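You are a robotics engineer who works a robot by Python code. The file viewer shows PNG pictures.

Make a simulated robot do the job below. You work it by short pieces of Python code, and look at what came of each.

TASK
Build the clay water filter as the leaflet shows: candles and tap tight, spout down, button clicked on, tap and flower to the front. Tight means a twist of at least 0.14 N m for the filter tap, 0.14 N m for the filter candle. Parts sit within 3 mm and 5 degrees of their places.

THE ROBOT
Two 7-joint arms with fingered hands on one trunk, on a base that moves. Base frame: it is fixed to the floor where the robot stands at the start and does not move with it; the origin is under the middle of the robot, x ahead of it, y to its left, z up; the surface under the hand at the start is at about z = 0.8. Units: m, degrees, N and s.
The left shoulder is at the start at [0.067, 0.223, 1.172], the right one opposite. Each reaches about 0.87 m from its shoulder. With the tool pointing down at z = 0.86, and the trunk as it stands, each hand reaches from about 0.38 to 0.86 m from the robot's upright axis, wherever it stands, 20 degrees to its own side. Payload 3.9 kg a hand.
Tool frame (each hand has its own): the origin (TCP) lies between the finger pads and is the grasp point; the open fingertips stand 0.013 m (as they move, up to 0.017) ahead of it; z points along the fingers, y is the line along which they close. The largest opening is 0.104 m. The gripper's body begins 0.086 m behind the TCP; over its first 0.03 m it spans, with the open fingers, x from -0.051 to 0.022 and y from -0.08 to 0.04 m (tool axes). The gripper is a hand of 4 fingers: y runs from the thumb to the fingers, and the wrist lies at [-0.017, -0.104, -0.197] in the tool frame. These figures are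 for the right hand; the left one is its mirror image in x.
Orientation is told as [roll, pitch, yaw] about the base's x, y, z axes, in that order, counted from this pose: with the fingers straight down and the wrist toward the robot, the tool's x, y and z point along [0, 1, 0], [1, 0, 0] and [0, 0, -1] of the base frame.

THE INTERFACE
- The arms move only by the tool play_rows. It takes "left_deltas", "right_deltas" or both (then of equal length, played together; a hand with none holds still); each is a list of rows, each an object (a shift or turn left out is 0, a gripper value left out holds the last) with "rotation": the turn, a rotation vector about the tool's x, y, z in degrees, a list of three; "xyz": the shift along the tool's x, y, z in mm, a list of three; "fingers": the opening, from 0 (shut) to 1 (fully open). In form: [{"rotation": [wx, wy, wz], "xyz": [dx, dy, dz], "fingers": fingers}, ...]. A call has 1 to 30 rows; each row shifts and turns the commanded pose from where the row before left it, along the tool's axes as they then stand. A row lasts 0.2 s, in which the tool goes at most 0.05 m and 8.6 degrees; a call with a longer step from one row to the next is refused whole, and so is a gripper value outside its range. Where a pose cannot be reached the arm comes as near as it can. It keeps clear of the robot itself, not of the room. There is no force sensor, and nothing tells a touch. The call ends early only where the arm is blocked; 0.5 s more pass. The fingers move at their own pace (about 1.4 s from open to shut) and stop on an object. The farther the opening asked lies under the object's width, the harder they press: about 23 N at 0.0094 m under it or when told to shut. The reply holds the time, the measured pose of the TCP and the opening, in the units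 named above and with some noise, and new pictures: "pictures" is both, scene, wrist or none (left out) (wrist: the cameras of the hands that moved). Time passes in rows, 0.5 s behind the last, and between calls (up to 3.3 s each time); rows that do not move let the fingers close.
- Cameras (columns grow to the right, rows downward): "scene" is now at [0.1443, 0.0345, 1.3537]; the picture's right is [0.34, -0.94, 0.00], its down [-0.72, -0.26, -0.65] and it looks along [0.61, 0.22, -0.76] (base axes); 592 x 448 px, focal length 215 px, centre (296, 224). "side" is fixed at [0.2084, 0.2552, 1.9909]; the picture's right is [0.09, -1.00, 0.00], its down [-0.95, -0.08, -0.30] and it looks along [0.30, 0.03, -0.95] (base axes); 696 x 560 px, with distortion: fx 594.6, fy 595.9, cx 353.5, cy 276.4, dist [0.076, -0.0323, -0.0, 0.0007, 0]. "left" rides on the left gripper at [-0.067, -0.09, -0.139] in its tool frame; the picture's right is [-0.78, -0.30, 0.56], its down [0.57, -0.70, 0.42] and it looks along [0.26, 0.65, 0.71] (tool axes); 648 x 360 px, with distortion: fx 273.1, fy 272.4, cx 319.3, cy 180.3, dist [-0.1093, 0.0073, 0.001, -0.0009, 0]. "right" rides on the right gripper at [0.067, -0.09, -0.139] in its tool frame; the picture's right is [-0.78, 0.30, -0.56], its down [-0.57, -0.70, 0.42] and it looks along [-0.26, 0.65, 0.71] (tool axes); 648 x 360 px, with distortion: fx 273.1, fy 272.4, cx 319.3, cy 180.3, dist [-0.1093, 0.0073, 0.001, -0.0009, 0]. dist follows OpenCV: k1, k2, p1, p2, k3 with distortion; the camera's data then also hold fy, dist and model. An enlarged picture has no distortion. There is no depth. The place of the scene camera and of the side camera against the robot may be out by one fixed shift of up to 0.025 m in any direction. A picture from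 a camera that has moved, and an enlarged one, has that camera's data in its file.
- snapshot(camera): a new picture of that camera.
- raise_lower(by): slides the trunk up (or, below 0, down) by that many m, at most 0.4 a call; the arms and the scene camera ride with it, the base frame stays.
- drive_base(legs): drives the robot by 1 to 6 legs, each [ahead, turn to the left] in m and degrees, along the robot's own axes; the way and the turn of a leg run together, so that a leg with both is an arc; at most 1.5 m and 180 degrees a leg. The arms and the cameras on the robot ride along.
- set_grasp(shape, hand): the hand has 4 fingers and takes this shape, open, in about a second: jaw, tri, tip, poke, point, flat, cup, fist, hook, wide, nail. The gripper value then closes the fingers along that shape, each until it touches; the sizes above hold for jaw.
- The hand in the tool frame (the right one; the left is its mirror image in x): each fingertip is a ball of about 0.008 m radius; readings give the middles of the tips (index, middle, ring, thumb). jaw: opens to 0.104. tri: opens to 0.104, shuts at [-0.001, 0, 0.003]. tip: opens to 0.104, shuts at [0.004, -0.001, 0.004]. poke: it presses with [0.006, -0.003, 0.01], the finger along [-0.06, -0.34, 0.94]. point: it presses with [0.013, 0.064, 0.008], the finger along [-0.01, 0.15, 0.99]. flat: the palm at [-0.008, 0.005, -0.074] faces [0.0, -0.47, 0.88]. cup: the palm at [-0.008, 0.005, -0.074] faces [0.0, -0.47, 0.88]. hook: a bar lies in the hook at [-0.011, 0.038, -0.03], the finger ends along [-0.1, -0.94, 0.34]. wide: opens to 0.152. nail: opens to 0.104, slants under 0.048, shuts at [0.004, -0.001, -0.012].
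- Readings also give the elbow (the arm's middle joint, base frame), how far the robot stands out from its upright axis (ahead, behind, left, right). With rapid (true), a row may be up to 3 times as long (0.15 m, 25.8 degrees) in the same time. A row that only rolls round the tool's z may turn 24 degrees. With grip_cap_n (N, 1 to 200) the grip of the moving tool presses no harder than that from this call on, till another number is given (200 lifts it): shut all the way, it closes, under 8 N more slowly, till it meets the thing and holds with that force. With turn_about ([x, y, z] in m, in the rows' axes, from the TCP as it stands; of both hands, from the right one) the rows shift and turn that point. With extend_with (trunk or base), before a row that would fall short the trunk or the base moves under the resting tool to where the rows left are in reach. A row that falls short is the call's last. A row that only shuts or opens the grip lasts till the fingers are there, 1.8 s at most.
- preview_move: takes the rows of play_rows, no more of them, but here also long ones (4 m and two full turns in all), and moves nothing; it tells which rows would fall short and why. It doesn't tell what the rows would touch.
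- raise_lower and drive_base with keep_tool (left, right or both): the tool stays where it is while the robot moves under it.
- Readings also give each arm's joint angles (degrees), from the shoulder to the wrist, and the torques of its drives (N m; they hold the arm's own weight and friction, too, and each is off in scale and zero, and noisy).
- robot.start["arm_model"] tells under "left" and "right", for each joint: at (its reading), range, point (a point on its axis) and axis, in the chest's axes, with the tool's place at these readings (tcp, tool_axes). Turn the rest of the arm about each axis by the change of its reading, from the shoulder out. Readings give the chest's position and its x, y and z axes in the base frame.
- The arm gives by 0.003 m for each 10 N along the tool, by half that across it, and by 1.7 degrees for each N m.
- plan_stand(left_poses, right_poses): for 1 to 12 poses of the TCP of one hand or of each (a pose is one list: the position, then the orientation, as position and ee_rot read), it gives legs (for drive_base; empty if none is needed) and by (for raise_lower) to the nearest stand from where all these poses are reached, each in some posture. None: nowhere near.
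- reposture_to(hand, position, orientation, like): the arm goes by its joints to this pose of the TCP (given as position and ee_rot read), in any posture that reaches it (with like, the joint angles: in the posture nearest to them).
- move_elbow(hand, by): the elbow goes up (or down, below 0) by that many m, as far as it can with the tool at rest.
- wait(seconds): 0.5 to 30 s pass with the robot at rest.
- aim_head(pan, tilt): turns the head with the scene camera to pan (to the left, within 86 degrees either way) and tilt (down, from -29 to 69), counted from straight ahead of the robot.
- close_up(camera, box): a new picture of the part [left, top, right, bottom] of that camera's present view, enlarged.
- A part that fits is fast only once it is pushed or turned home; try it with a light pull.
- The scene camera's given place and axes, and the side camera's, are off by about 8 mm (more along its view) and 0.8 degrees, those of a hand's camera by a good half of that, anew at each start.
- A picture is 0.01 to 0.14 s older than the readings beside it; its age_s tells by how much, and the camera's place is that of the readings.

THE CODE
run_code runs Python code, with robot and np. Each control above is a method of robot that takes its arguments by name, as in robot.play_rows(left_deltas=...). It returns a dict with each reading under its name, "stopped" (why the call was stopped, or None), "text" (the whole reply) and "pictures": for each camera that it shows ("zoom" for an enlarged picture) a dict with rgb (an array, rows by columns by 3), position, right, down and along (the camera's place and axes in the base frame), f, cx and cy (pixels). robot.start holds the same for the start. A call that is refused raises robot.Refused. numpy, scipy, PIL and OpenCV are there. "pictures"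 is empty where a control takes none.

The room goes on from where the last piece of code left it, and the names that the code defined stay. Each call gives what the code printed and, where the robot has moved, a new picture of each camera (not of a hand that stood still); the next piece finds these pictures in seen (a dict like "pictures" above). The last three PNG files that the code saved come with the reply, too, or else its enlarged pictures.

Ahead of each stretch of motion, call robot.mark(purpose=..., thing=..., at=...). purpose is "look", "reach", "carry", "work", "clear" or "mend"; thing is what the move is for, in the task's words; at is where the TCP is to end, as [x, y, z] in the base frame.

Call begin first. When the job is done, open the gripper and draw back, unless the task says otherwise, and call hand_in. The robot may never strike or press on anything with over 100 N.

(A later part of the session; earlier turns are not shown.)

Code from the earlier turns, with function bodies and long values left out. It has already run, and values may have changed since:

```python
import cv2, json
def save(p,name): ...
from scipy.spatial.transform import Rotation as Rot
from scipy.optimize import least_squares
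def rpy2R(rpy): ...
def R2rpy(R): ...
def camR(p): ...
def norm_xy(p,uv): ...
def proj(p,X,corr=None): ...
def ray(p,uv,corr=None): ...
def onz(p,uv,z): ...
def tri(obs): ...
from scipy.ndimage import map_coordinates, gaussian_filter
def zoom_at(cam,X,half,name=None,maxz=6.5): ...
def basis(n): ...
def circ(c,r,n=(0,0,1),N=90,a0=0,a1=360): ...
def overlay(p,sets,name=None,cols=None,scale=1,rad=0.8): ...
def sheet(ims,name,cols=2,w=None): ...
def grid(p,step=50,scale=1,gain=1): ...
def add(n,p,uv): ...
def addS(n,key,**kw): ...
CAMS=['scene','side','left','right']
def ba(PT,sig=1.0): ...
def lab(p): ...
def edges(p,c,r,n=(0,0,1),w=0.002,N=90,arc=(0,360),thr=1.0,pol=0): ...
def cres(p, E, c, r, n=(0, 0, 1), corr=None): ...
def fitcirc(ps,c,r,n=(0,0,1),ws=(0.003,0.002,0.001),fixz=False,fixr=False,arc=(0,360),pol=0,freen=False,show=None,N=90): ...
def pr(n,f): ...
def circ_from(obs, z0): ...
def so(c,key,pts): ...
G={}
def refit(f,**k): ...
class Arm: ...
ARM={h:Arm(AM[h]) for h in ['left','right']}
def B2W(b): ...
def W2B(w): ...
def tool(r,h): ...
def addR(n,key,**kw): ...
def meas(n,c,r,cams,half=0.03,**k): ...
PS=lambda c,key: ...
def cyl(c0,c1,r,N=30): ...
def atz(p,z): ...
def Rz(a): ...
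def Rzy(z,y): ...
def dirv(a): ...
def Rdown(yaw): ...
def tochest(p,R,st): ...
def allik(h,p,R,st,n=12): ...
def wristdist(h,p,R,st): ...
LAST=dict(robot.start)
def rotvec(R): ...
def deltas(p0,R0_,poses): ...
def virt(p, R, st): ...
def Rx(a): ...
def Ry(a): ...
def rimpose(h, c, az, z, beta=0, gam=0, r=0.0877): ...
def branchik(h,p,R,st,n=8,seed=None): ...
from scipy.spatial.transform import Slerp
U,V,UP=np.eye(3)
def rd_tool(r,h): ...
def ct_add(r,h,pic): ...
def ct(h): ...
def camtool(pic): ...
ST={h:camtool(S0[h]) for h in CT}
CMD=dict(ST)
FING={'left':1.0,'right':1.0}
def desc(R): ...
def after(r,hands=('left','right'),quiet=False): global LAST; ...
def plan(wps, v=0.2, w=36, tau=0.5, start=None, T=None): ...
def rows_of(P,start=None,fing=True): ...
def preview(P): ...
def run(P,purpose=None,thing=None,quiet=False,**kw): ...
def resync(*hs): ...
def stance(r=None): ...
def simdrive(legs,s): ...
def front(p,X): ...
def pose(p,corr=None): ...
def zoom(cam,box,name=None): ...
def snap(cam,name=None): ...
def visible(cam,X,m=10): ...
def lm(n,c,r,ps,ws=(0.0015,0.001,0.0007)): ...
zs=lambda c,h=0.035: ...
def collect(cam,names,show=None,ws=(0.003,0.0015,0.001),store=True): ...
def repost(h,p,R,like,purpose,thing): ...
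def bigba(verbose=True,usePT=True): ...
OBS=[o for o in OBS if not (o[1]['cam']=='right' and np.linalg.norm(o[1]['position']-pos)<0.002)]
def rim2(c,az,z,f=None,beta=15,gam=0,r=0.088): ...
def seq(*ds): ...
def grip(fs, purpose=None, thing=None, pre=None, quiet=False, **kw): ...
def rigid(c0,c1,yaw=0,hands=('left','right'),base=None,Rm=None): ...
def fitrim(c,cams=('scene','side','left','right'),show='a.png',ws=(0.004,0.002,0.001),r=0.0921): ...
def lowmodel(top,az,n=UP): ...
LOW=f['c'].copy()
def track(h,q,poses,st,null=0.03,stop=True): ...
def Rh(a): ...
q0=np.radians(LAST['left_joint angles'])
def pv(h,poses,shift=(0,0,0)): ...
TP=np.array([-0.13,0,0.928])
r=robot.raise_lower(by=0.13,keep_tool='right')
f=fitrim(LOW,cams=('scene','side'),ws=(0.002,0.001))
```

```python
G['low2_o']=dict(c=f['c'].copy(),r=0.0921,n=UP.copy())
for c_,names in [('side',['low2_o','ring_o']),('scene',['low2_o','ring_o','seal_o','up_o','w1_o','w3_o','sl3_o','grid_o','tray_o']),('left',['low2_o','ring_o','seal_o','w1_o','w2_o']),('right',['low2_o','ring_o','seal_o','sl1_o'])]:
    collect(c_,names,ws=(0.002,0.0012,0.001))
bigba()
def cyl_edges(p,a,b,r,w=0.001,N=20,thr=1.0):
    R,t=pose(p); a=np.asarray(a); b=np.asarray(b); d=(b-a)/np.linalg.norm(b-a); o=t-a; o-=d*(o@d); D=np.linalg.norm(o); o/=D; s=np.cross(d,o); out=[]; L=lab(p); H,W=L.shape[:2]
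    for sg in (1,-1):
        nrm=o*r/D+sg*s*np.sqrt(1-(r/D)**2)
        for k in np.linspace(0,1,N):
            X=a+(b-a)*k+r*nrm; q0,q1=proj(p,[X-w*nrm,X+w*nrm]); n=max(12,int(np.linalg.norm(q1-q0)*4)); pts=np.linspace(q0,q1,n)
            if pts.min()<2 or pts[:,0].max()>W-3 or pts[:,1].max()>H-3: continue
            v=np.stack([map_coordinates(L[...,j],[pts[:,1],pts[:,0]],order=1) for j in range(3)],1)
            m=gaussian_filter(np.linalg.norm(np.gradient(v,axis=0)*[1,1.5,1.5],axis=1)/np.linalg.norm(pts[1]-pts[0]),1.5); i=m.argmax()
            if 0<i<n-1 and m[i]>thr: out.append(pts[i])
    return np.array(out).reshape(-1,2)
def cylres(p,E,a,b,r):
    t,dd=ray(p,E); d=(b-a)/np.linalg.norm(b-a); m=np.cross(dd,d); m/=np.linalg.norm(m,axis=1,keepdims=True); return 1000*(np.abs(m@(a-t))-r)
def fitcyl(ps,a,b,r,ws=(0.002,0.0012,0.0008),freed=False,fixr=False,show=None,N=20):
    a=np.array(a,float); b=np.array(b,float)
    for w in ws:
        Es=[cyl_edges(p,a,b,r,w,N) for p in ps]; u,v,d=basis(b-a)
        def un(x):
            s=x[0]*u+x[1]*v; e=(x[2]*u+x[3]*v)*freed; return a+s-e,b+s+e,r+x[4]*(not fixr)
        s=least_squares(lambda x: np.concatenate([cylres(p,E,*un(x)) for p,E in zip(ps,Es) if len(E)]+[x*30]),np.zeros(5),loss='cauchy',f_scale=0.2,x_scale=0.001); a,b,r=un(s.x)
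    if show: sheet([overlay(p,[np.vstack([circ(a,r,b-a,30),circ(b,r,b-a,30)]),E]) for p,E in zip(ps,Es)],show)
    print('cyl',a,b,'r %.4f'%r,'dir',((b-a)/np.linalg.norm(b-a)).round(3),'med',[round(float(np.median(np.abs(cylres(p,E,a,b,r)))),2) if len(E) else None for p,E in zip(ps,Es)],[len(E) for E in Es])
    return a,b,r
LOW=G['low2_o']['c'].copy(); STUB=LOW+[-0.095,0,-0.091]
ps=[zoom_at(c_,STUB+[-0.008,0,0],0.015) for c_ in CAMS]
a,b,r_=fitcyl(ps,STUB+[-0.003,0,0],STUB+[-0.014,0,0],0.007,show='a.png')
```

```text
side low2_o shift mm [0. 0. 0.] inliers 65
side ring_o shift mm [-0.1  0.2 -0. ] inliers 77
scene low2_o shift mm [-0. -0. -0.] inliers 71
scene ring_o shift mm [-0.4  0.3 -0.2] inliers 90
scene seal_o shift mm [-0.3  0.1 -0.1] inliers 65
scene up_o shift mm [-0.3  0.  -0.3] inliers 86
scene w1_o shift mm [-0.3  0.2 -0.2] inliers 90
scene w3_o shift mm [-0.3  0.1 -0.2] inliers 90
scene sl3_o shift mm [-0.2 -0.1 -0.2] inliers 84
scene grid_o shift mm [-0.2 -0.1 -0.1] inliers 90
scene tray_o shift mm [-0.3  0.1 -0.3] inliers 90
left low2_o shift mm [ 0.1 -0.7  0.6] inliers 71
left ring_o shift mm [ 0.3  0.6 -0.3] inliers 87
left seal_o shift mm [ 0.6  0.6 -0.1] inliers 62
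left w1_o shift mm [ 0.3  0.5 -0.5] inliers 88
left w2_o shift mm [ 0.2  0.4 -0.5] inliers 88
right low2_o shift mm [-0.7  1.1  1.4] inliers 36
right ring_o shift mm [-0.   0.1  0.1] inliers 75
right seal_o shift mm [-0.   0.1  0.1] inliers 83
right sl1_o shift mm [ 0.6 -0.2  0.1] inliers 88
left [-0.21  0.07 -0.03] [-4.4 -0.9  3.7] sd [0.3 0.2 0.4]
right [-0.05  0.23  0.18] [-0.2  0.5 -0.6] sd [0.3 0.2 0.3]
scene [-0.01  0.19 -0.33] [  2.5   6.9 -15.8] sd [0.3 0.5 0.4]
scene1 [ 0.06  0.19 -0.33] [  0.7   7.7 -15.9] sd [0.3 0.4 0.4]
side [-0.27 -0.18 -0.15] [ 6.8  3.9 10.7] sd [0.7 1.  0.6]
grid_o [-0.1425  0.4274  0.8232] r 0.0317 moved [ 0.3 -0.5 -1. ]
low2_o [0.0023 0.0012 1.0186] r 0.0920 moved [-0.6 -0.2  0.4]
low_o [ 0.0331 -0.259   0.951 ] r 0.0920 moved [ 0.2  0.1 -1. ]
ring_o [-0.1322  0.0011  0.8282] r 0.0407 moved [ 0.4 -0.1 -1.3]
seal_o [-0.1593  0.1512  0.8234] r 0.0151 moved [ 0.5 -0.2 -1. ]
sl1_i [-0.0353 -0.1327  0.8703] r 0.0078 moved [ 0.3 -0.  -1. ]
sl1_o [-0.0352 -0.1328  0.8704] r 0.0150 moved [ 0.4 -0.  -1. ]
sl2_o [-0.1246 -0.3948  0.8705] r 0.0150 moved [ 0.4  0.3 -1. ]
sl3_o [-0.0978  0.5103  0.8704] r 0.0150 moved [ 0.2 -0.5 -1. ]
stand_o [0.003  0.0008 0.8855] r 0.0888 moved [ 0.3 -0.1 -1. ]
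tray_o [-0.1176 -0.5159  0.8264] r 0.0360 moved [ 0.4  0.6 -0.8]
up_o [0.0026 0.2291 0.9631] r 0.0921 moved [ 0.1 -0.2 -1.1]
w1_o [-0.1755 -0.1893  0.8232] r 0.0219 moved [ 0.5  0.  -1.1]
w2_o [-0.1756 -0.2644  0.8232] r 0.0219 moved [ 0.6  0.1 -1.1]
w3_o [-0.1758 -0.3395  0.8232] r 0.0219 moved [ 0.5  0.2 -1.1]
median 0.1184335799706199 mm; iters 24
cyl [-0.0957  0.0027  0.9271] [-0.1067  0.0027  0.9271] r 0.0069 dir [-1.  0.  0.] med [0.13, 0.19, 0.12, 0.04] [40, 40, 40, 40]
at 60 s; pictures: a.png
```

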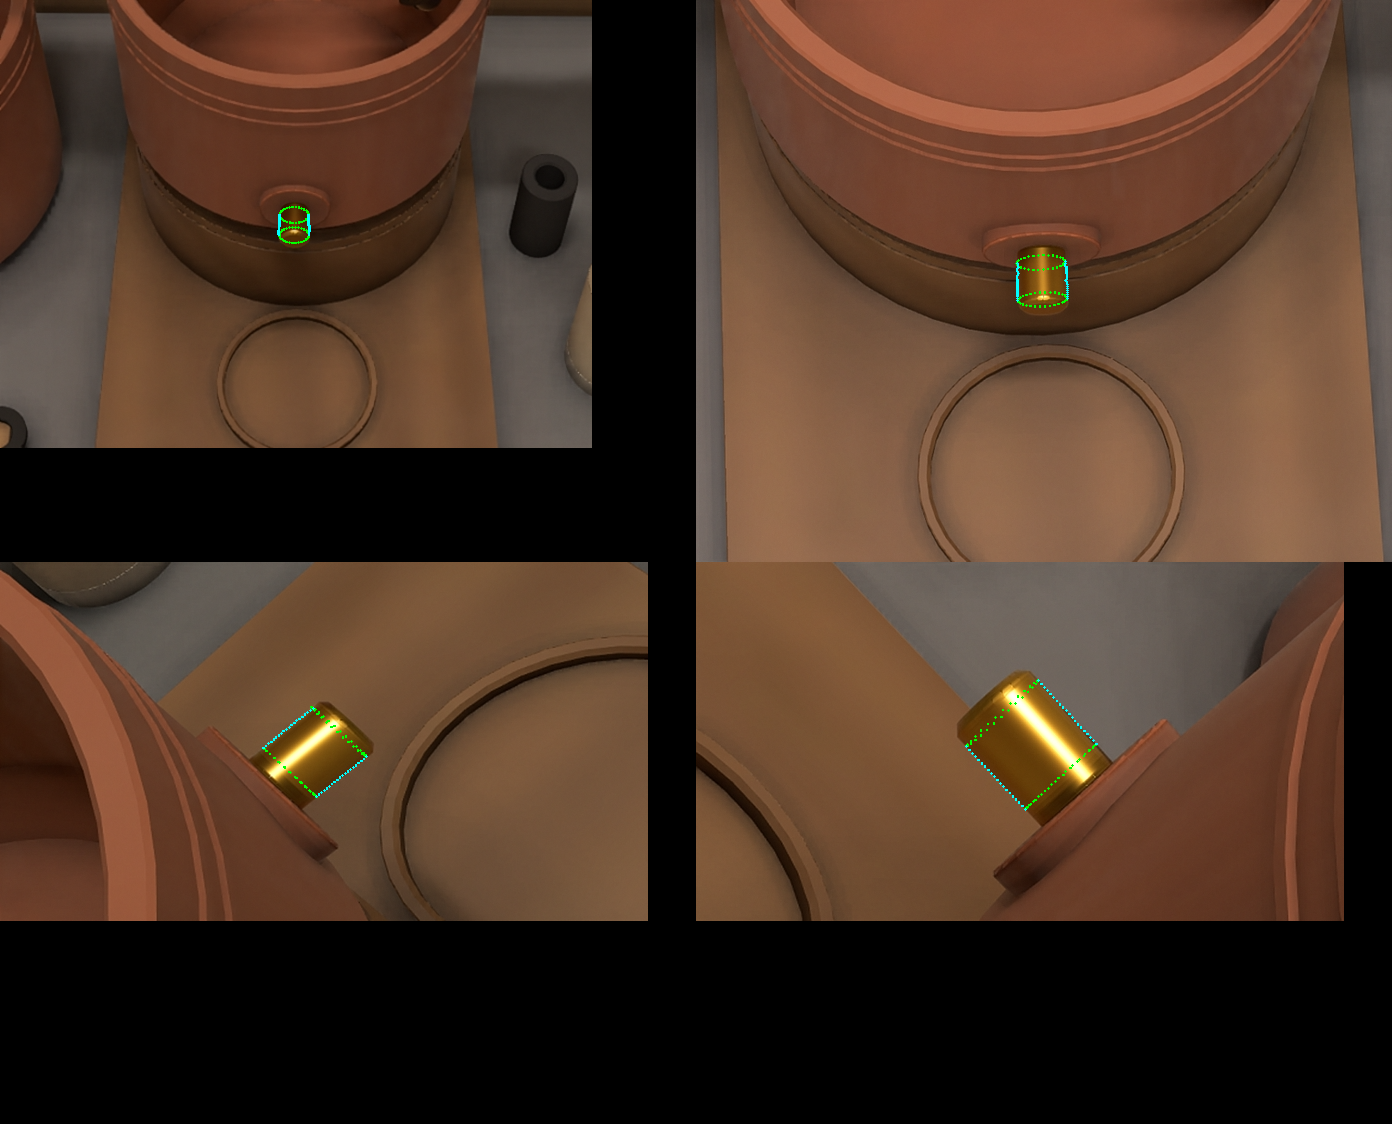

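```python
STUB_A=(a+b)/2; SD=STUB_A-np.r_[LOW[:2],STUB_A[2]]; SD=-SD/np.linalg.norm(SD)   # direction of pushing in
BOSS=np.r_[LOW[:2],STUB_A[2]]-SD*0.095; print(SD,BOSS)
ZM=0.8106
SEAL=G['seal_o']['c'].copy(); Rg=Rdown(-45); pg=SEAL-UP*0.0018-Rg@[0.0015,0.001,0.004]; print(pg)
P=plan({'left':[((-0.15,0.13,1.06),Rdown(-60)@Ry(5),0.6),(pg+[-0.005,0,0.09],Rg,0.45),(pg+[0,0,0.025],Rg),(pg,Rg)]},v=[0.2,0.2,0.12,0.04])
print(len(P['left']),preview(P))
r=run(P,'reach','seal')
def tipsw(h,r=None): 
    p,R=ST[h]; return p+np.array((r or LAST)[h+'_fingertips'])@R.T
def bright(p,g=0.65):
    z=dict(p); z['rgb']=np.clip(255*(p['rgb']/255.)**g,0,255).astype(np.uint8); return z
def tipcirc(p,h):
    t=pose(p)[1]; return np.vstack([circ(x,0.008,x-t,24) for x in tipsw(h)])
ps=[zoom_at(c_,SEAL,0.04) for c_ in CAMS]
sheet([overlay(bright(p),[circ(SEAL,0.015,N=40),tipcirc(p,'left')]) for p in ps],'a.png')
print(tipsw('left'))
```

```text
[ 0.9999 -0.0141 -0.    ] [-0.0927  0.0025  0.9271]
[-0.1611  0.1509  0.8256]
17 every row is in reach
t 66.5 stopped None chest z 1.3045
   left joints allow a turn about the tool's z of [260.0, -90.0]
  left [-0.1608  0.1503  0.8261] z [ 0.002 -0.004 -1.   ] y [ 0.706 -0.708  0.004] open 0.0462 | err mm [ 0.3 -0.5  0.5] deg [-0.21 -0.09 -0.05]
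     q [-3.3, 48.4, -40.2, 118.1, 31.5, -44.2, 2.3] elbow [-0.51   0.427  1.093] tau [7.06, 5.05, 4.84, 6.91, -0.48, 0.75, 0.11]
[[-0.1456  0.1214  0.8225]
 [-0.1312  0.1357  0.822 ]
 [-0.1448  0.1761  0.88  ]
 [-0.1836  0.1729  0.8236]]
at 66 s; pictures: scene, left, side, a.png
```

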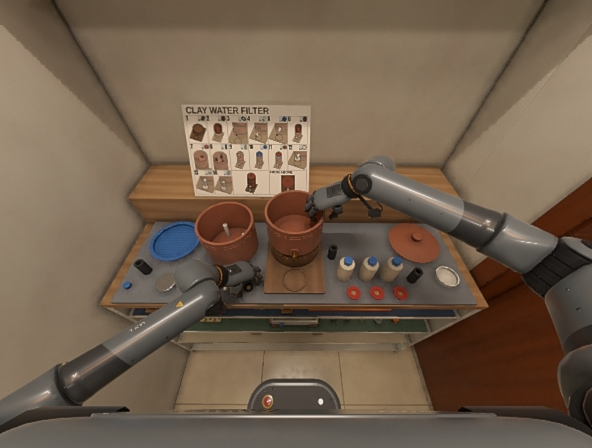

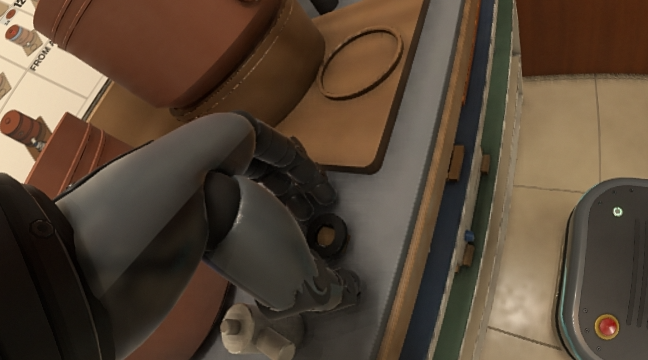

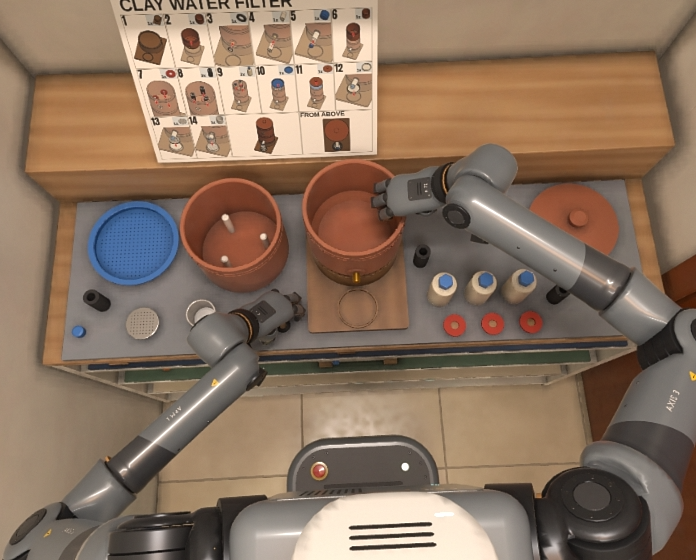

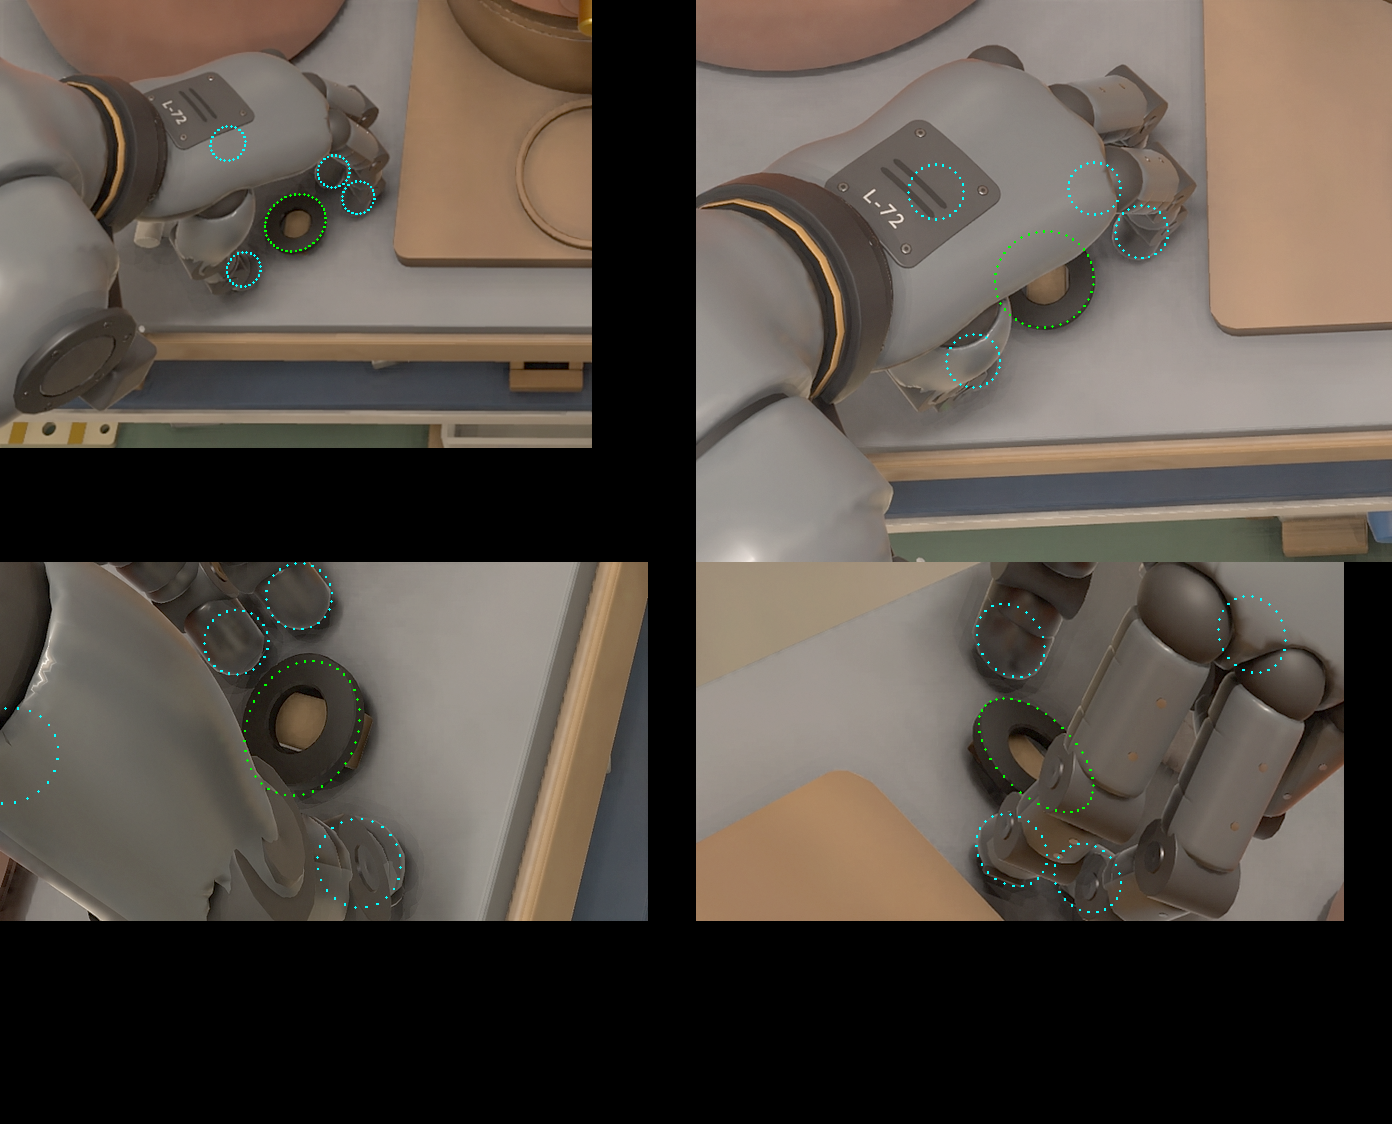

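```python
collect('left',['ring_o','seal_o'],'a.png',ws=(0.003,0.002,0.001))
bigba(verbose=False)
for n in ['seal_o','ring_o','low2_o','w1_o']: print(n,G[n]['c'],G[n]['r'])
SEAL=G['seal_o']['c'].copy()
p=zoom_at('left',SEAL,0.018); p2=zoom_at('right',SEAL,0.018)
sheet([overlay(bright(q),[circ(SEAL,0.015,N=40),circ(SEAL-UP*0.004,0.015,N=40),circ(SEAL,0.0075,N=30),circ(SEAL-UP*0.004,0.0075,N=30)],scale=1.5) for q in (p,p2)],'b.png',cols=1)
print(LAST['right_joint angles'],W2B(LAST['right_elbow']),ST['right'][0])
```

```text
left ring_o shift mm [-0.8  0.5 -1.3] inliers 58
left seal_o shift mm [-0.4 -1.  -0.2] inliers 46
left [-0.19  0.12 -0.03] [-5.6 -1.   2.7] sd [0.3 0.2 0.3]
right [-0.07  0.22  0.19] [ 0.7  0.  -1.6] sd [0.3 0.2 0.3]
scene [-0.01  0.21 -0.32] [  2.2   6.4 -17.1] sd [0.3 0.5 0.4]
scene1 [ 0.07  0.2  -0.32] [  0.5   7.2 -17.1] sd [0.3 0.3 0.4]
side [-0.26 -0.16 -0.14] [6.3 3.9 9. ] sd [0.7 1.  0.6]
median 0.125549761058492 mm; iters 24
seal_o [-0.1595  0.1513  0.8245] 0.015095667447197763
ring_o [-0.1324  0.0012  0.829 ] 0.04072654027903957
low2_o [0.0022 0.0013 1.0197] 0.09201734352346787
w1_o [-0.1758 -0.1893  0.8243] 0.02195262165092702
[47.0, 53.2, -52.7, 102.8, 83.6, -53.4, -47.2] [-0.3069 -0.4115  1.2016] [ 0.0026 -0.0884  0.9875]
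at 66 s; pictures: a.png, b.png
```

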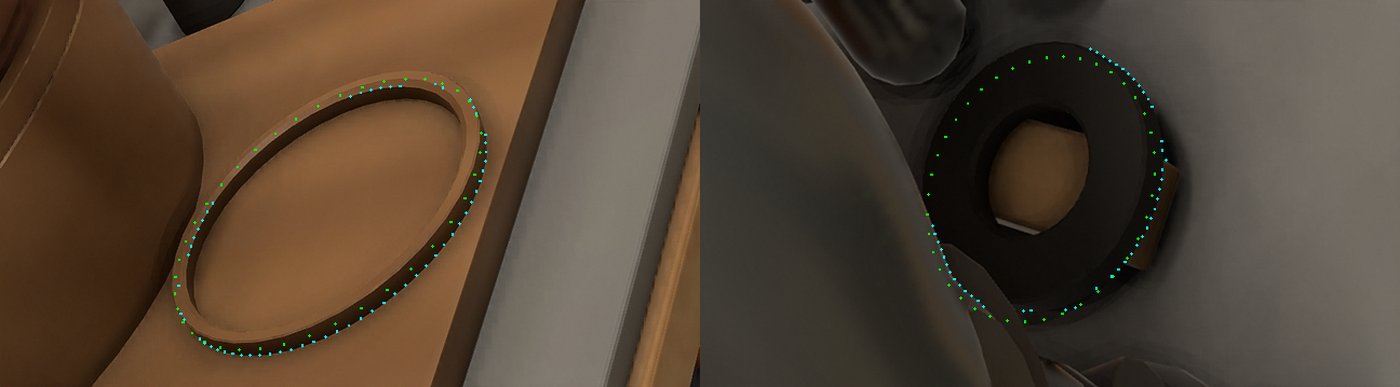

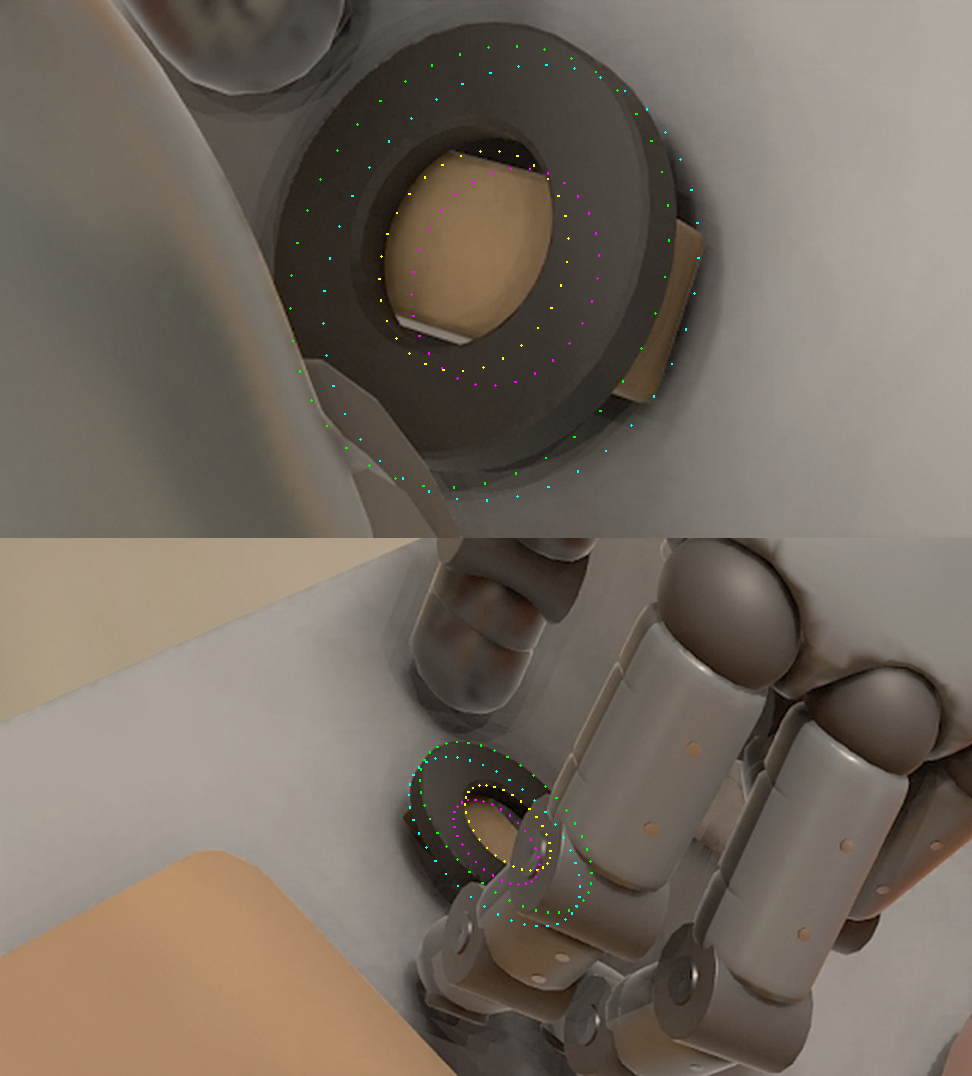

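```python
OBS=OBS[:-2]; bigba(verbose=False)
def circ_search(p,c,r,n=UP,rng_=0.004,extra=()):
    R,t=pose(p); c=np.asarray(c,float); d=(c-t)/np.linalg.norm(c-t); a,b,_=basis(d); L=lab(p)
    if '_g' not in p: p['_g']=(np.gradient(L,axis=1),np.gradient(L,axis=0))
    gx,gy=p['_g']; uvs=[];nns=[]
    for (dc,rr) in [(np.zeros(3),r)]+list(extra):
        uv=proj(p,circ(c+dc,rr,n,120)); tg=np.roll(uv,-1,0)-np.roll(uv,1,0); tg/=np.linalg.norm(tg,axis=1,keepdims=True); uvs.append(uv); nns.append(np.c_[tg[:,1],-tg[:,0]])
    uv=np.vstack(uvs); nn=np.vstack(nns); q0,qa,qb=proj(p,[c,c+a*0.001,c+b*0.001]); Ja=np.stack([qa-q0,qb-q0],1)*1000
    k=rng_*np.linalg.norm(Ja,2); step=max(0.75,k/25); s=np.arange(-k,k+.01,step); H,W=L.shape[:2]; best=(-1,0,0)
    DX,DY=np.meshgrid(s,s); X=np.clip(np.round(uv[None,None,:,0]+DX[...,None]).astype(int),0,W-1); Y=np.clip(np.round(uv[None,None,:,1]+DY[...,None]).astype(int),0,H-1)
    m=np.linalg.norm((gx[Y,X]*nn[:,0:1]+gy[Y,X]*nn[:,1:2])*[1,1.5,1.5],axis=-1); sc=np.tanh(m/1.5).mean(-1); i=np.unravel_index(sc.argmax(),sc.shape)
    x=np.linalg.solve(Ja,[DX[i],DY[i]]); return c+x[0]*a+x[1]*b
def collect(cam,names,show=None,rng_=0.004,store=True):
    ims=[]
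    for n in names:
        g=G[n]
        if not visible(cam,g['c']): print(n,'not in view'); continue
        p=zoom_at(cam,g['c'],g['r']*1.15+0.005); R,t=pose(p); c=circ_search(p,g['c'],g['r'],g['n'],rng_,g.get('extra',())); a,b,_=basis(c-t)
        for w in (0.0006,0.0005):
            E=edges(p,c,g['r'],g['n'],w,thr=0.5)
            if len(E)<10: break
            s=least_squares(lambda x: cres(p,E,c+x[0]*a+x[1]*b,g['r'],g['n']),[0,0],loss='cauchy',f_scale=0.3,x_scale=0.001); c=c+s.x[0]*a+s.x[1]*b
        if len(E)<10: print(n,'no edges'); continue
        res=np.abs(cres(p,E,c,g['r'],g['n'])); good=res<0.4
        print(cam,n,'shift mm',((c-g['c'])*1000).round(1),'inliers',good.sum())
        if store and good.sum()>=35: OBS.append((n,p,E[good]))
        ims.append(overlay(bright(p),[circ(g['c'],g['r'],g['n'],40),E[good]]))
    if show and ims: sheet(ims,show,cols=3 if len(ims)>4 else 2,w=1400)
G['seal_o']['extra']=[(np.zeros(3),0.0075)]; G['ring_o']['extra']=[(np.zeros(3),0.0372)]
for n in ['w1_o','w2_o','w3_o']: G[n]['extra']=[(np.zeros(3),0.0076)]
for n in ['sl1_o','sl2_o','sl3_o']: G[n]['extra']=[(np.zeros(3),0.0078)]
collect('left',['ring_o','seal_o'],'a.png')
```

```text
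left [-0.21  0.07 -0.03] [-4.4 -0.9  3.7] sd [0.3 0.2 0.4]
right [-0.05  0.23  0.18] [-0.2  0.5 -0.6] sd [0.3 0.2 0.3]
scene [-0.01  0.19 -0.33] [  2.5   6.9 -15.8] sd [0.3 0.5 0.4]
scene1 [ 0.06  0.19 -0.33] [  0.7   7.7 -15.9] sd [0.3 0.4 0.4]
side [-0.27 -0.17 -0.15] [ 6.8  3.9 10.7] sd [0.7 1.  0.6]
median 0.1183815532168593 mm; iters 24
left ring_o shift mm [-0.9  0.4 -1.4] inliers 52
left seal_o shift mm [ 1.  -1.5  0.9] inliers 76
at 66 s; pictures: a.png
```

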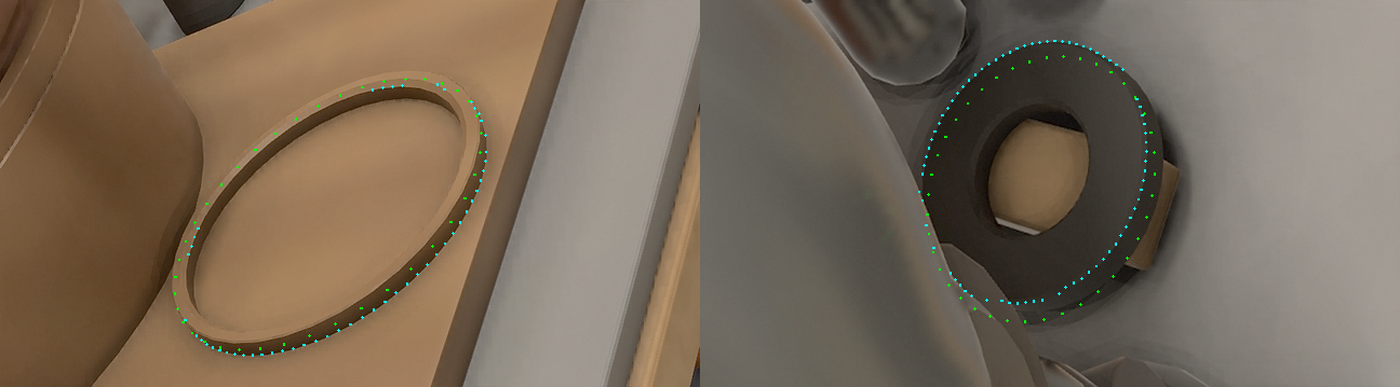

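```python
n_,p,_=OBS.pop(-2); assert n_=='ring_o'
g=G['ring_o']; c=circ_search(p,g['c']+[0.0006,-0.0005,0.0012],g['r'],UP,0.001,g['extra']); E=edges(p,c,g['r'],UP,0.0006,thr=0.4); E=E[np.abs(cres(p,E,c,g['r']))<0.5]; print(c-g['c'],len(E)); OBS.append(('ring_o',p,E))
bigba(verbose=False)
for n in ['seal_o','ring_o','low2_o','w1_o']: print(n,G[n]['c'],G[n]['r'])
SEAL=G['seal_o']['c'].copy()
q=zoom_at('left',SEAL,0.018)
sheet([overlay(bright(q),[circ(SEAL,0.015,N=40),circ(SEAL-UP*0.004,0.015,N=40),circ(SEAL,0.0075,N=30),circ(SEAL-UP*0.004,0.0075,N=30)],scale=1.5),overlay(bright(p),[circ(g['c'],g['r']),E],scale=1.5)],'b.png',cols=1)
```

```text
[ 0.0002 -0.0008  0.0012] 58
left [-0.17  0.06 -0.05] [-3.9 -0.4  4.1] sd [0.3 0.2 0.3]
right [-0.04  0.23  0.17] [-0.4  0.6 -0.3] sd [0.3 0.2 0.3]
scene [-0.02  0.22 -0.33] [  2.2   7.  -15.2] sd [0.3 0.5 0.4]
scene1 [ 0.06  0.21 -0.34] [  0.5   7.8 -15.2] sd [0.3 0.3 0.4]
side [-0.27 -0.14 -0.15] [ 6.1  3.9 11.8] sd [0.7 1.  0.6]
median 0.12194485771299236 mm; iters 24
seal_o [-0.1592  0.151   0.8232] 0.015039255928323541
ring_o [-0.1322  0.0009  0.8279] 0.04064705331758506
low2_o [0.0022 0.0012 1.0182] 0.0919068796652304
w1_o [-0.1754 -0.1893  0.8228] 0.021934538024386878
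at 66 s; pictures: b.png
```

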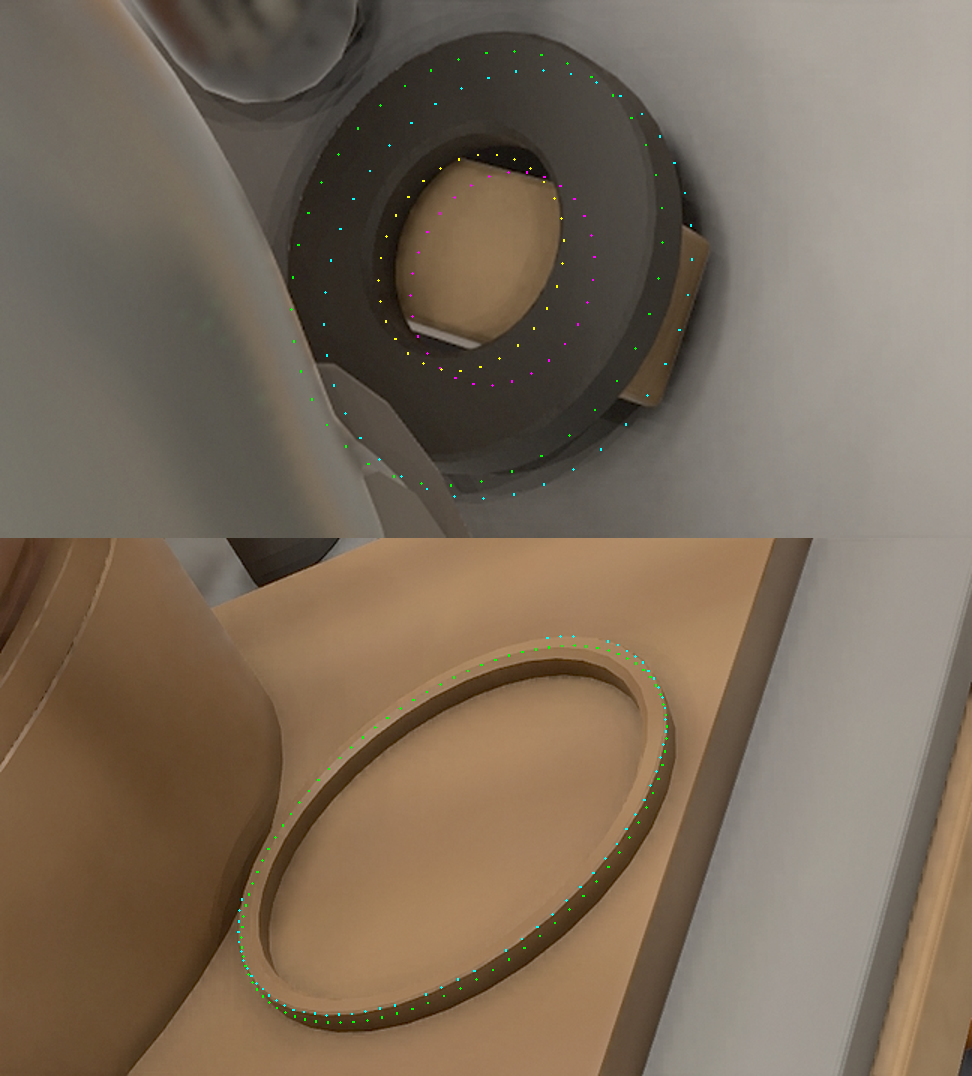

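```python
def grip(fs,purpose=None,thing=None,pre=None,quiet=False,**kw):
    if purpose: robot.mark(purpose=purpose,thing=thing,at=[float(x) for x in B2W(CMD[next(iter(fs))][0])])
    args={}
    for h,f in fs.items():
        rows=[]
        if pre is not None:
            d=np.array(pre.get(h,[0,0,0]),float); rows.append({'xyz':[float(x) for x in CMD[h][1].T@d*1000]}); CMD[h]=(CMD[h][0]+d,CMD[h][1])
        rows.append({'fingers':float(f)}); args[h+'_deltas']=rows; FING[h]=f
    r=robot.play_rows(**args,**kw); after(r,list(fs),quiet)
    if not quiet:
        for h in fs: print('   tips',h,np.round(np.array(r[h+'_fingertips'])*1000,1).tolist())
    return r
r=grip({'left':0},'reach','seal',pre={'left':[0.0003,-0.0002,-0.0006]},grip_cap_n=10)
ps=[zoom_at(c_,SEAL,0.03) for c_ in CAMS]
sheet([overlay(bright(p),[circ(SEAL,0.015,N=40),tipcirc(p,'left')]) for p in ps],'a.png')
```

```text
t 67.5 stopped None chest z 1.3045
   left joints allow a turn about the tool's z of [260.0, -90.0]
  left [-0.1614  0.1497  0.8251] z [-0.001 -0.001 -1.   ] y [ 0.705 -0.709  0.   ] open 0.0294 | err mm [-0.7 -0.9  0.1] deg [-0.07  0.05 -0.13]
     q [-3.2, 48.4, -40.2, 118.1, 31.5, -44.4, 2.3] elbow [-0.509  0.429  1.096] tau [6.62, 4.62, 4.26, 6.67, -0.45, 0.73, 0.14]
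   tips left [[-8.6, 20.4, 4.5], [10.9, 19.7, 4.1], [29.4, -6.8, -53.9], [0.5, -28.1, 2.3]]
at 67 s; pictures: scene, left, side, a.png
```

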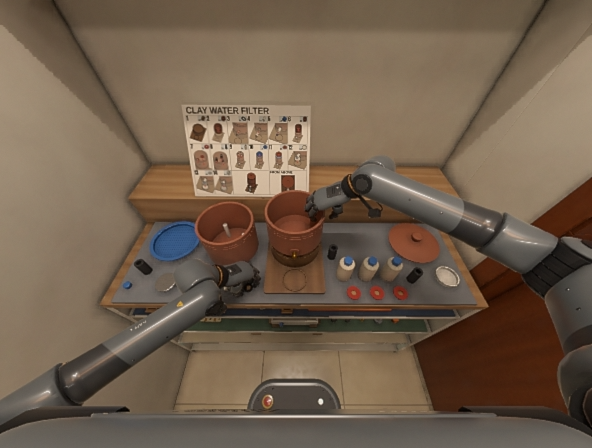

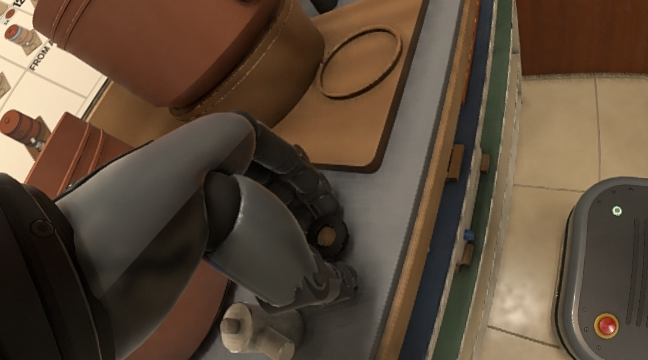

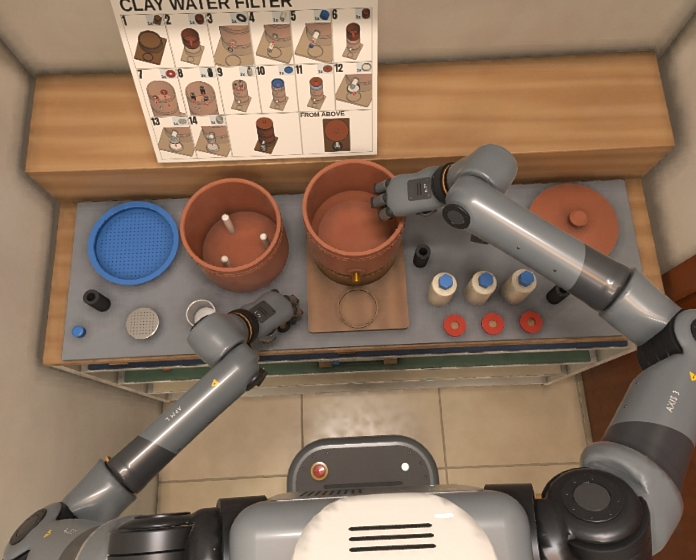

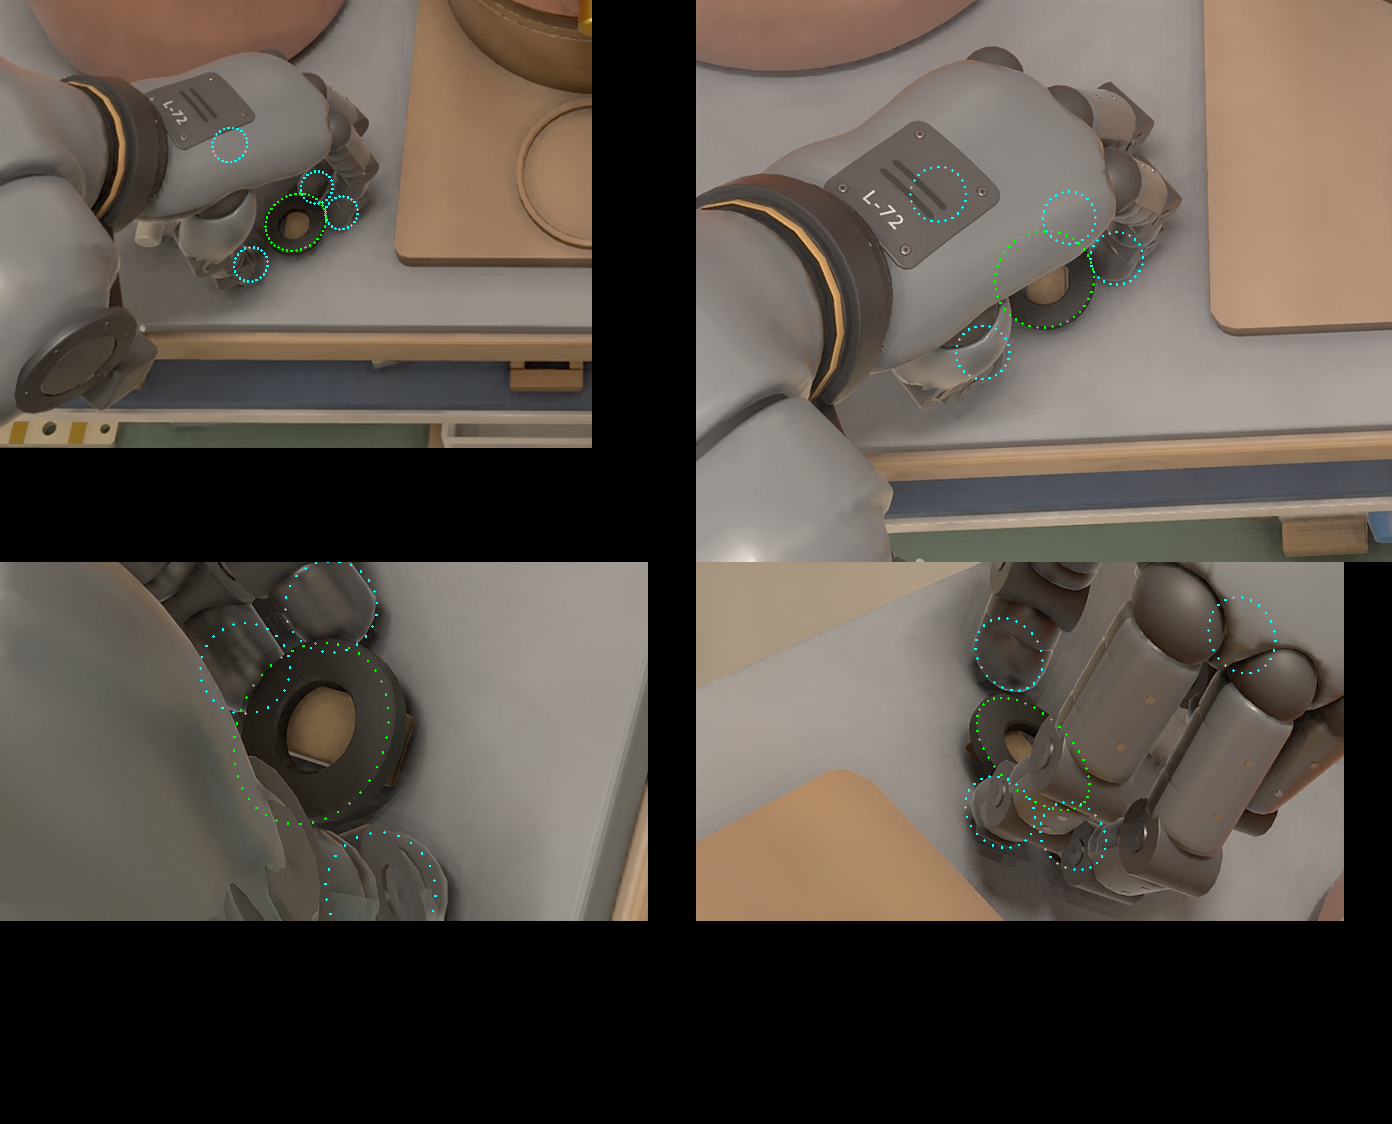

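```python
r=robot.wait(seconds=0.6); after(r,['left']); print(np.round(np.array(r['left_fingertips'])*1000,1).tolist())
ps=[zoom_at(c_,SEAL,0.03) for c_ in CAMS]
sheet([overlay(bright(p),[circ(SEAL,0.015,N=40),tipcirc(p,'left')]) for p in ps],'a.png')
```

```text
t 68.1 stopped None chest z 1.3045
  left [-0.161   0.1496  0.8256] z [ 0.    -0.001 -1.   ] y [ 0.706 -0.709  0.001] open 0.0170 | err mm [-0.2 -1.   0.6] deg [-0.07 -0.01 -0.13]
     q [-3.2, 48.4, -40.2, 118.1, 31.5, -44.4, 2.3] elbow [-0.509  0.429  1.096] tau [5.99, 3.81, 3.83, 6.14, -0.45, 0.66, 0.09]
[[-8.0, 14.6, 5.0], [10.6, 17.9, 3.4], [29.4, -6.8, -53.9], [1.4, -22.9, 4.5]]
at 68 s; pictures: scene, left, side, a.png
```

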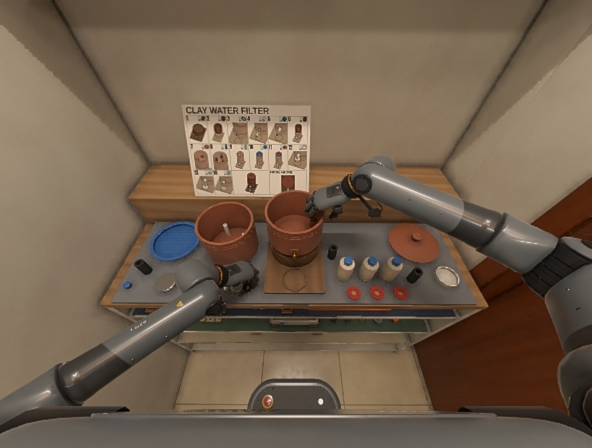

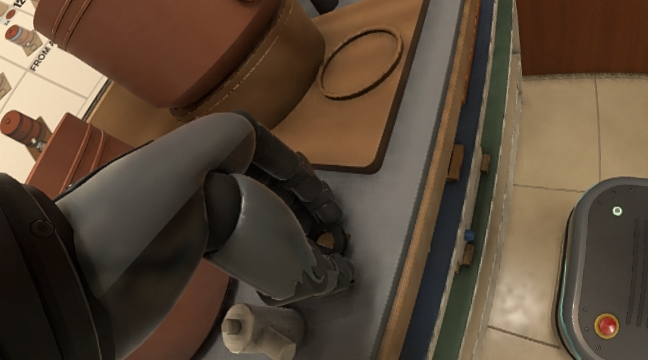

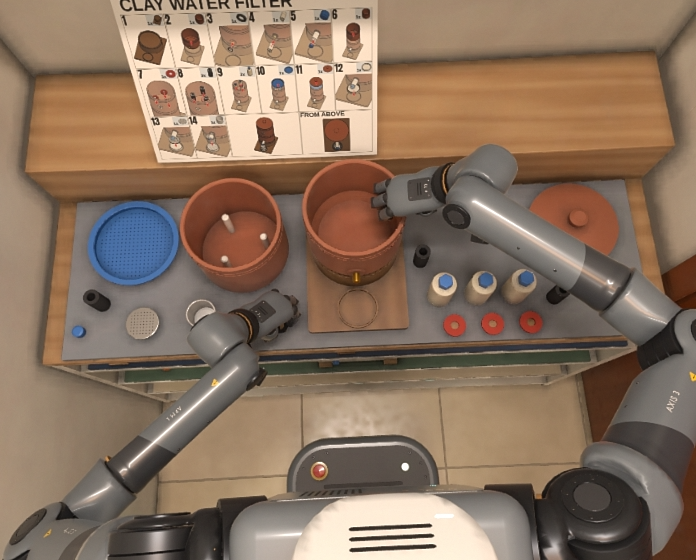

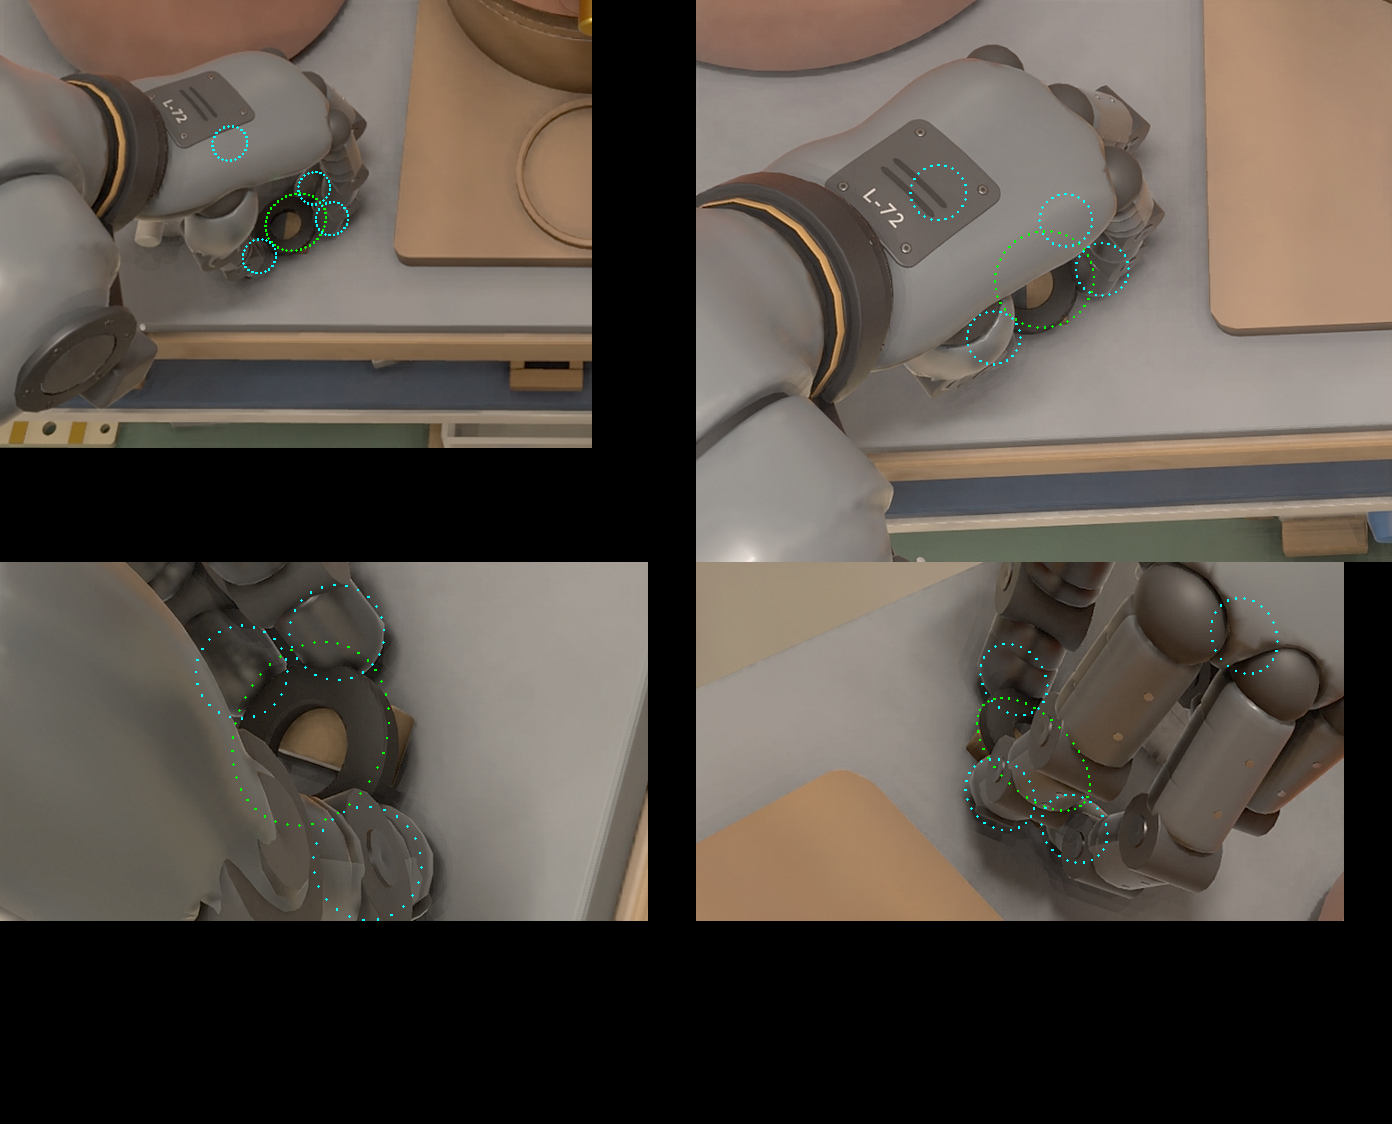

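```python
def Rs(a): return Rzy(SD,[0,-np.cos(np.radians(a)),-np.sin(np.radians(a))])
sealT=np.array([0.0035,-0.0025,0.0035])
Rp=Rs(45); pp=BOSS-SD*(0.0168+0.010)-Rp@sealT
p0,Rg=CMD['left']; Rm=Slerp([0,1],Rot.from_matrix([Rg,Rp]))
P=plan({'left':[(p0+[0,0,0.02],Rg),(p0+[-0.008,-0.02,0.07],Rm(0.2).as_matrix()),(pp+[-0.025,0.01,0.003],Rm(0.95).as_matrix()),(pp,Rp)]},v=[0.05,0.12,0.15,0.05])
print(len(P['left']),preview(P))
r=run(P,'carry','seal')
print(np.round(np.array(r['left_fingertips'])*1000,1).tolist())
sc=ST['left'][0]+ST['left'][1]@sealT
ps=[zoom_at(c_,sc+SD*0.008,0.025) for c_ in CAMS]
stubm=cyl(BOSS,BOSS-SD*0.0165,0.007,24)
sheet([overlay(bright(p),[cyl(sc-SD*0.0015,sc+SD*0.0015,0.015,40),stubm]) for p in ps],'a.png')
```

```text
24 every row is in reach
t 73.3 stopped None chest z 1.3045
   left joints allow a turn about the tool's z of [160.0, -20.0]
  left [-0.1211  0.0037  0.9236] z [ 1.    -0.018 -0.002] y [-0.014 -0.707 -0.707] open 0.0177 | err mm [ 1.9 -0.   0.8] deg [ 0.03  0.14 -0.21]
     q [17.7, 41.7, -78.6, 109.6, -46.0, -45.8, -37.9] elbow [-0.421  0.39   1.083] tau [7.71, 1.82, 4.14, 7.65, -0.63, 0.0, 0.1]
[[-8.0, 12.4, 3.9], [11.2, 15.0, 3.8], [29.8, -4.1, -64.4], [0.9, -22.0, 2.9]]
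at 73 s; pictures: scene, left, side, a.png
```

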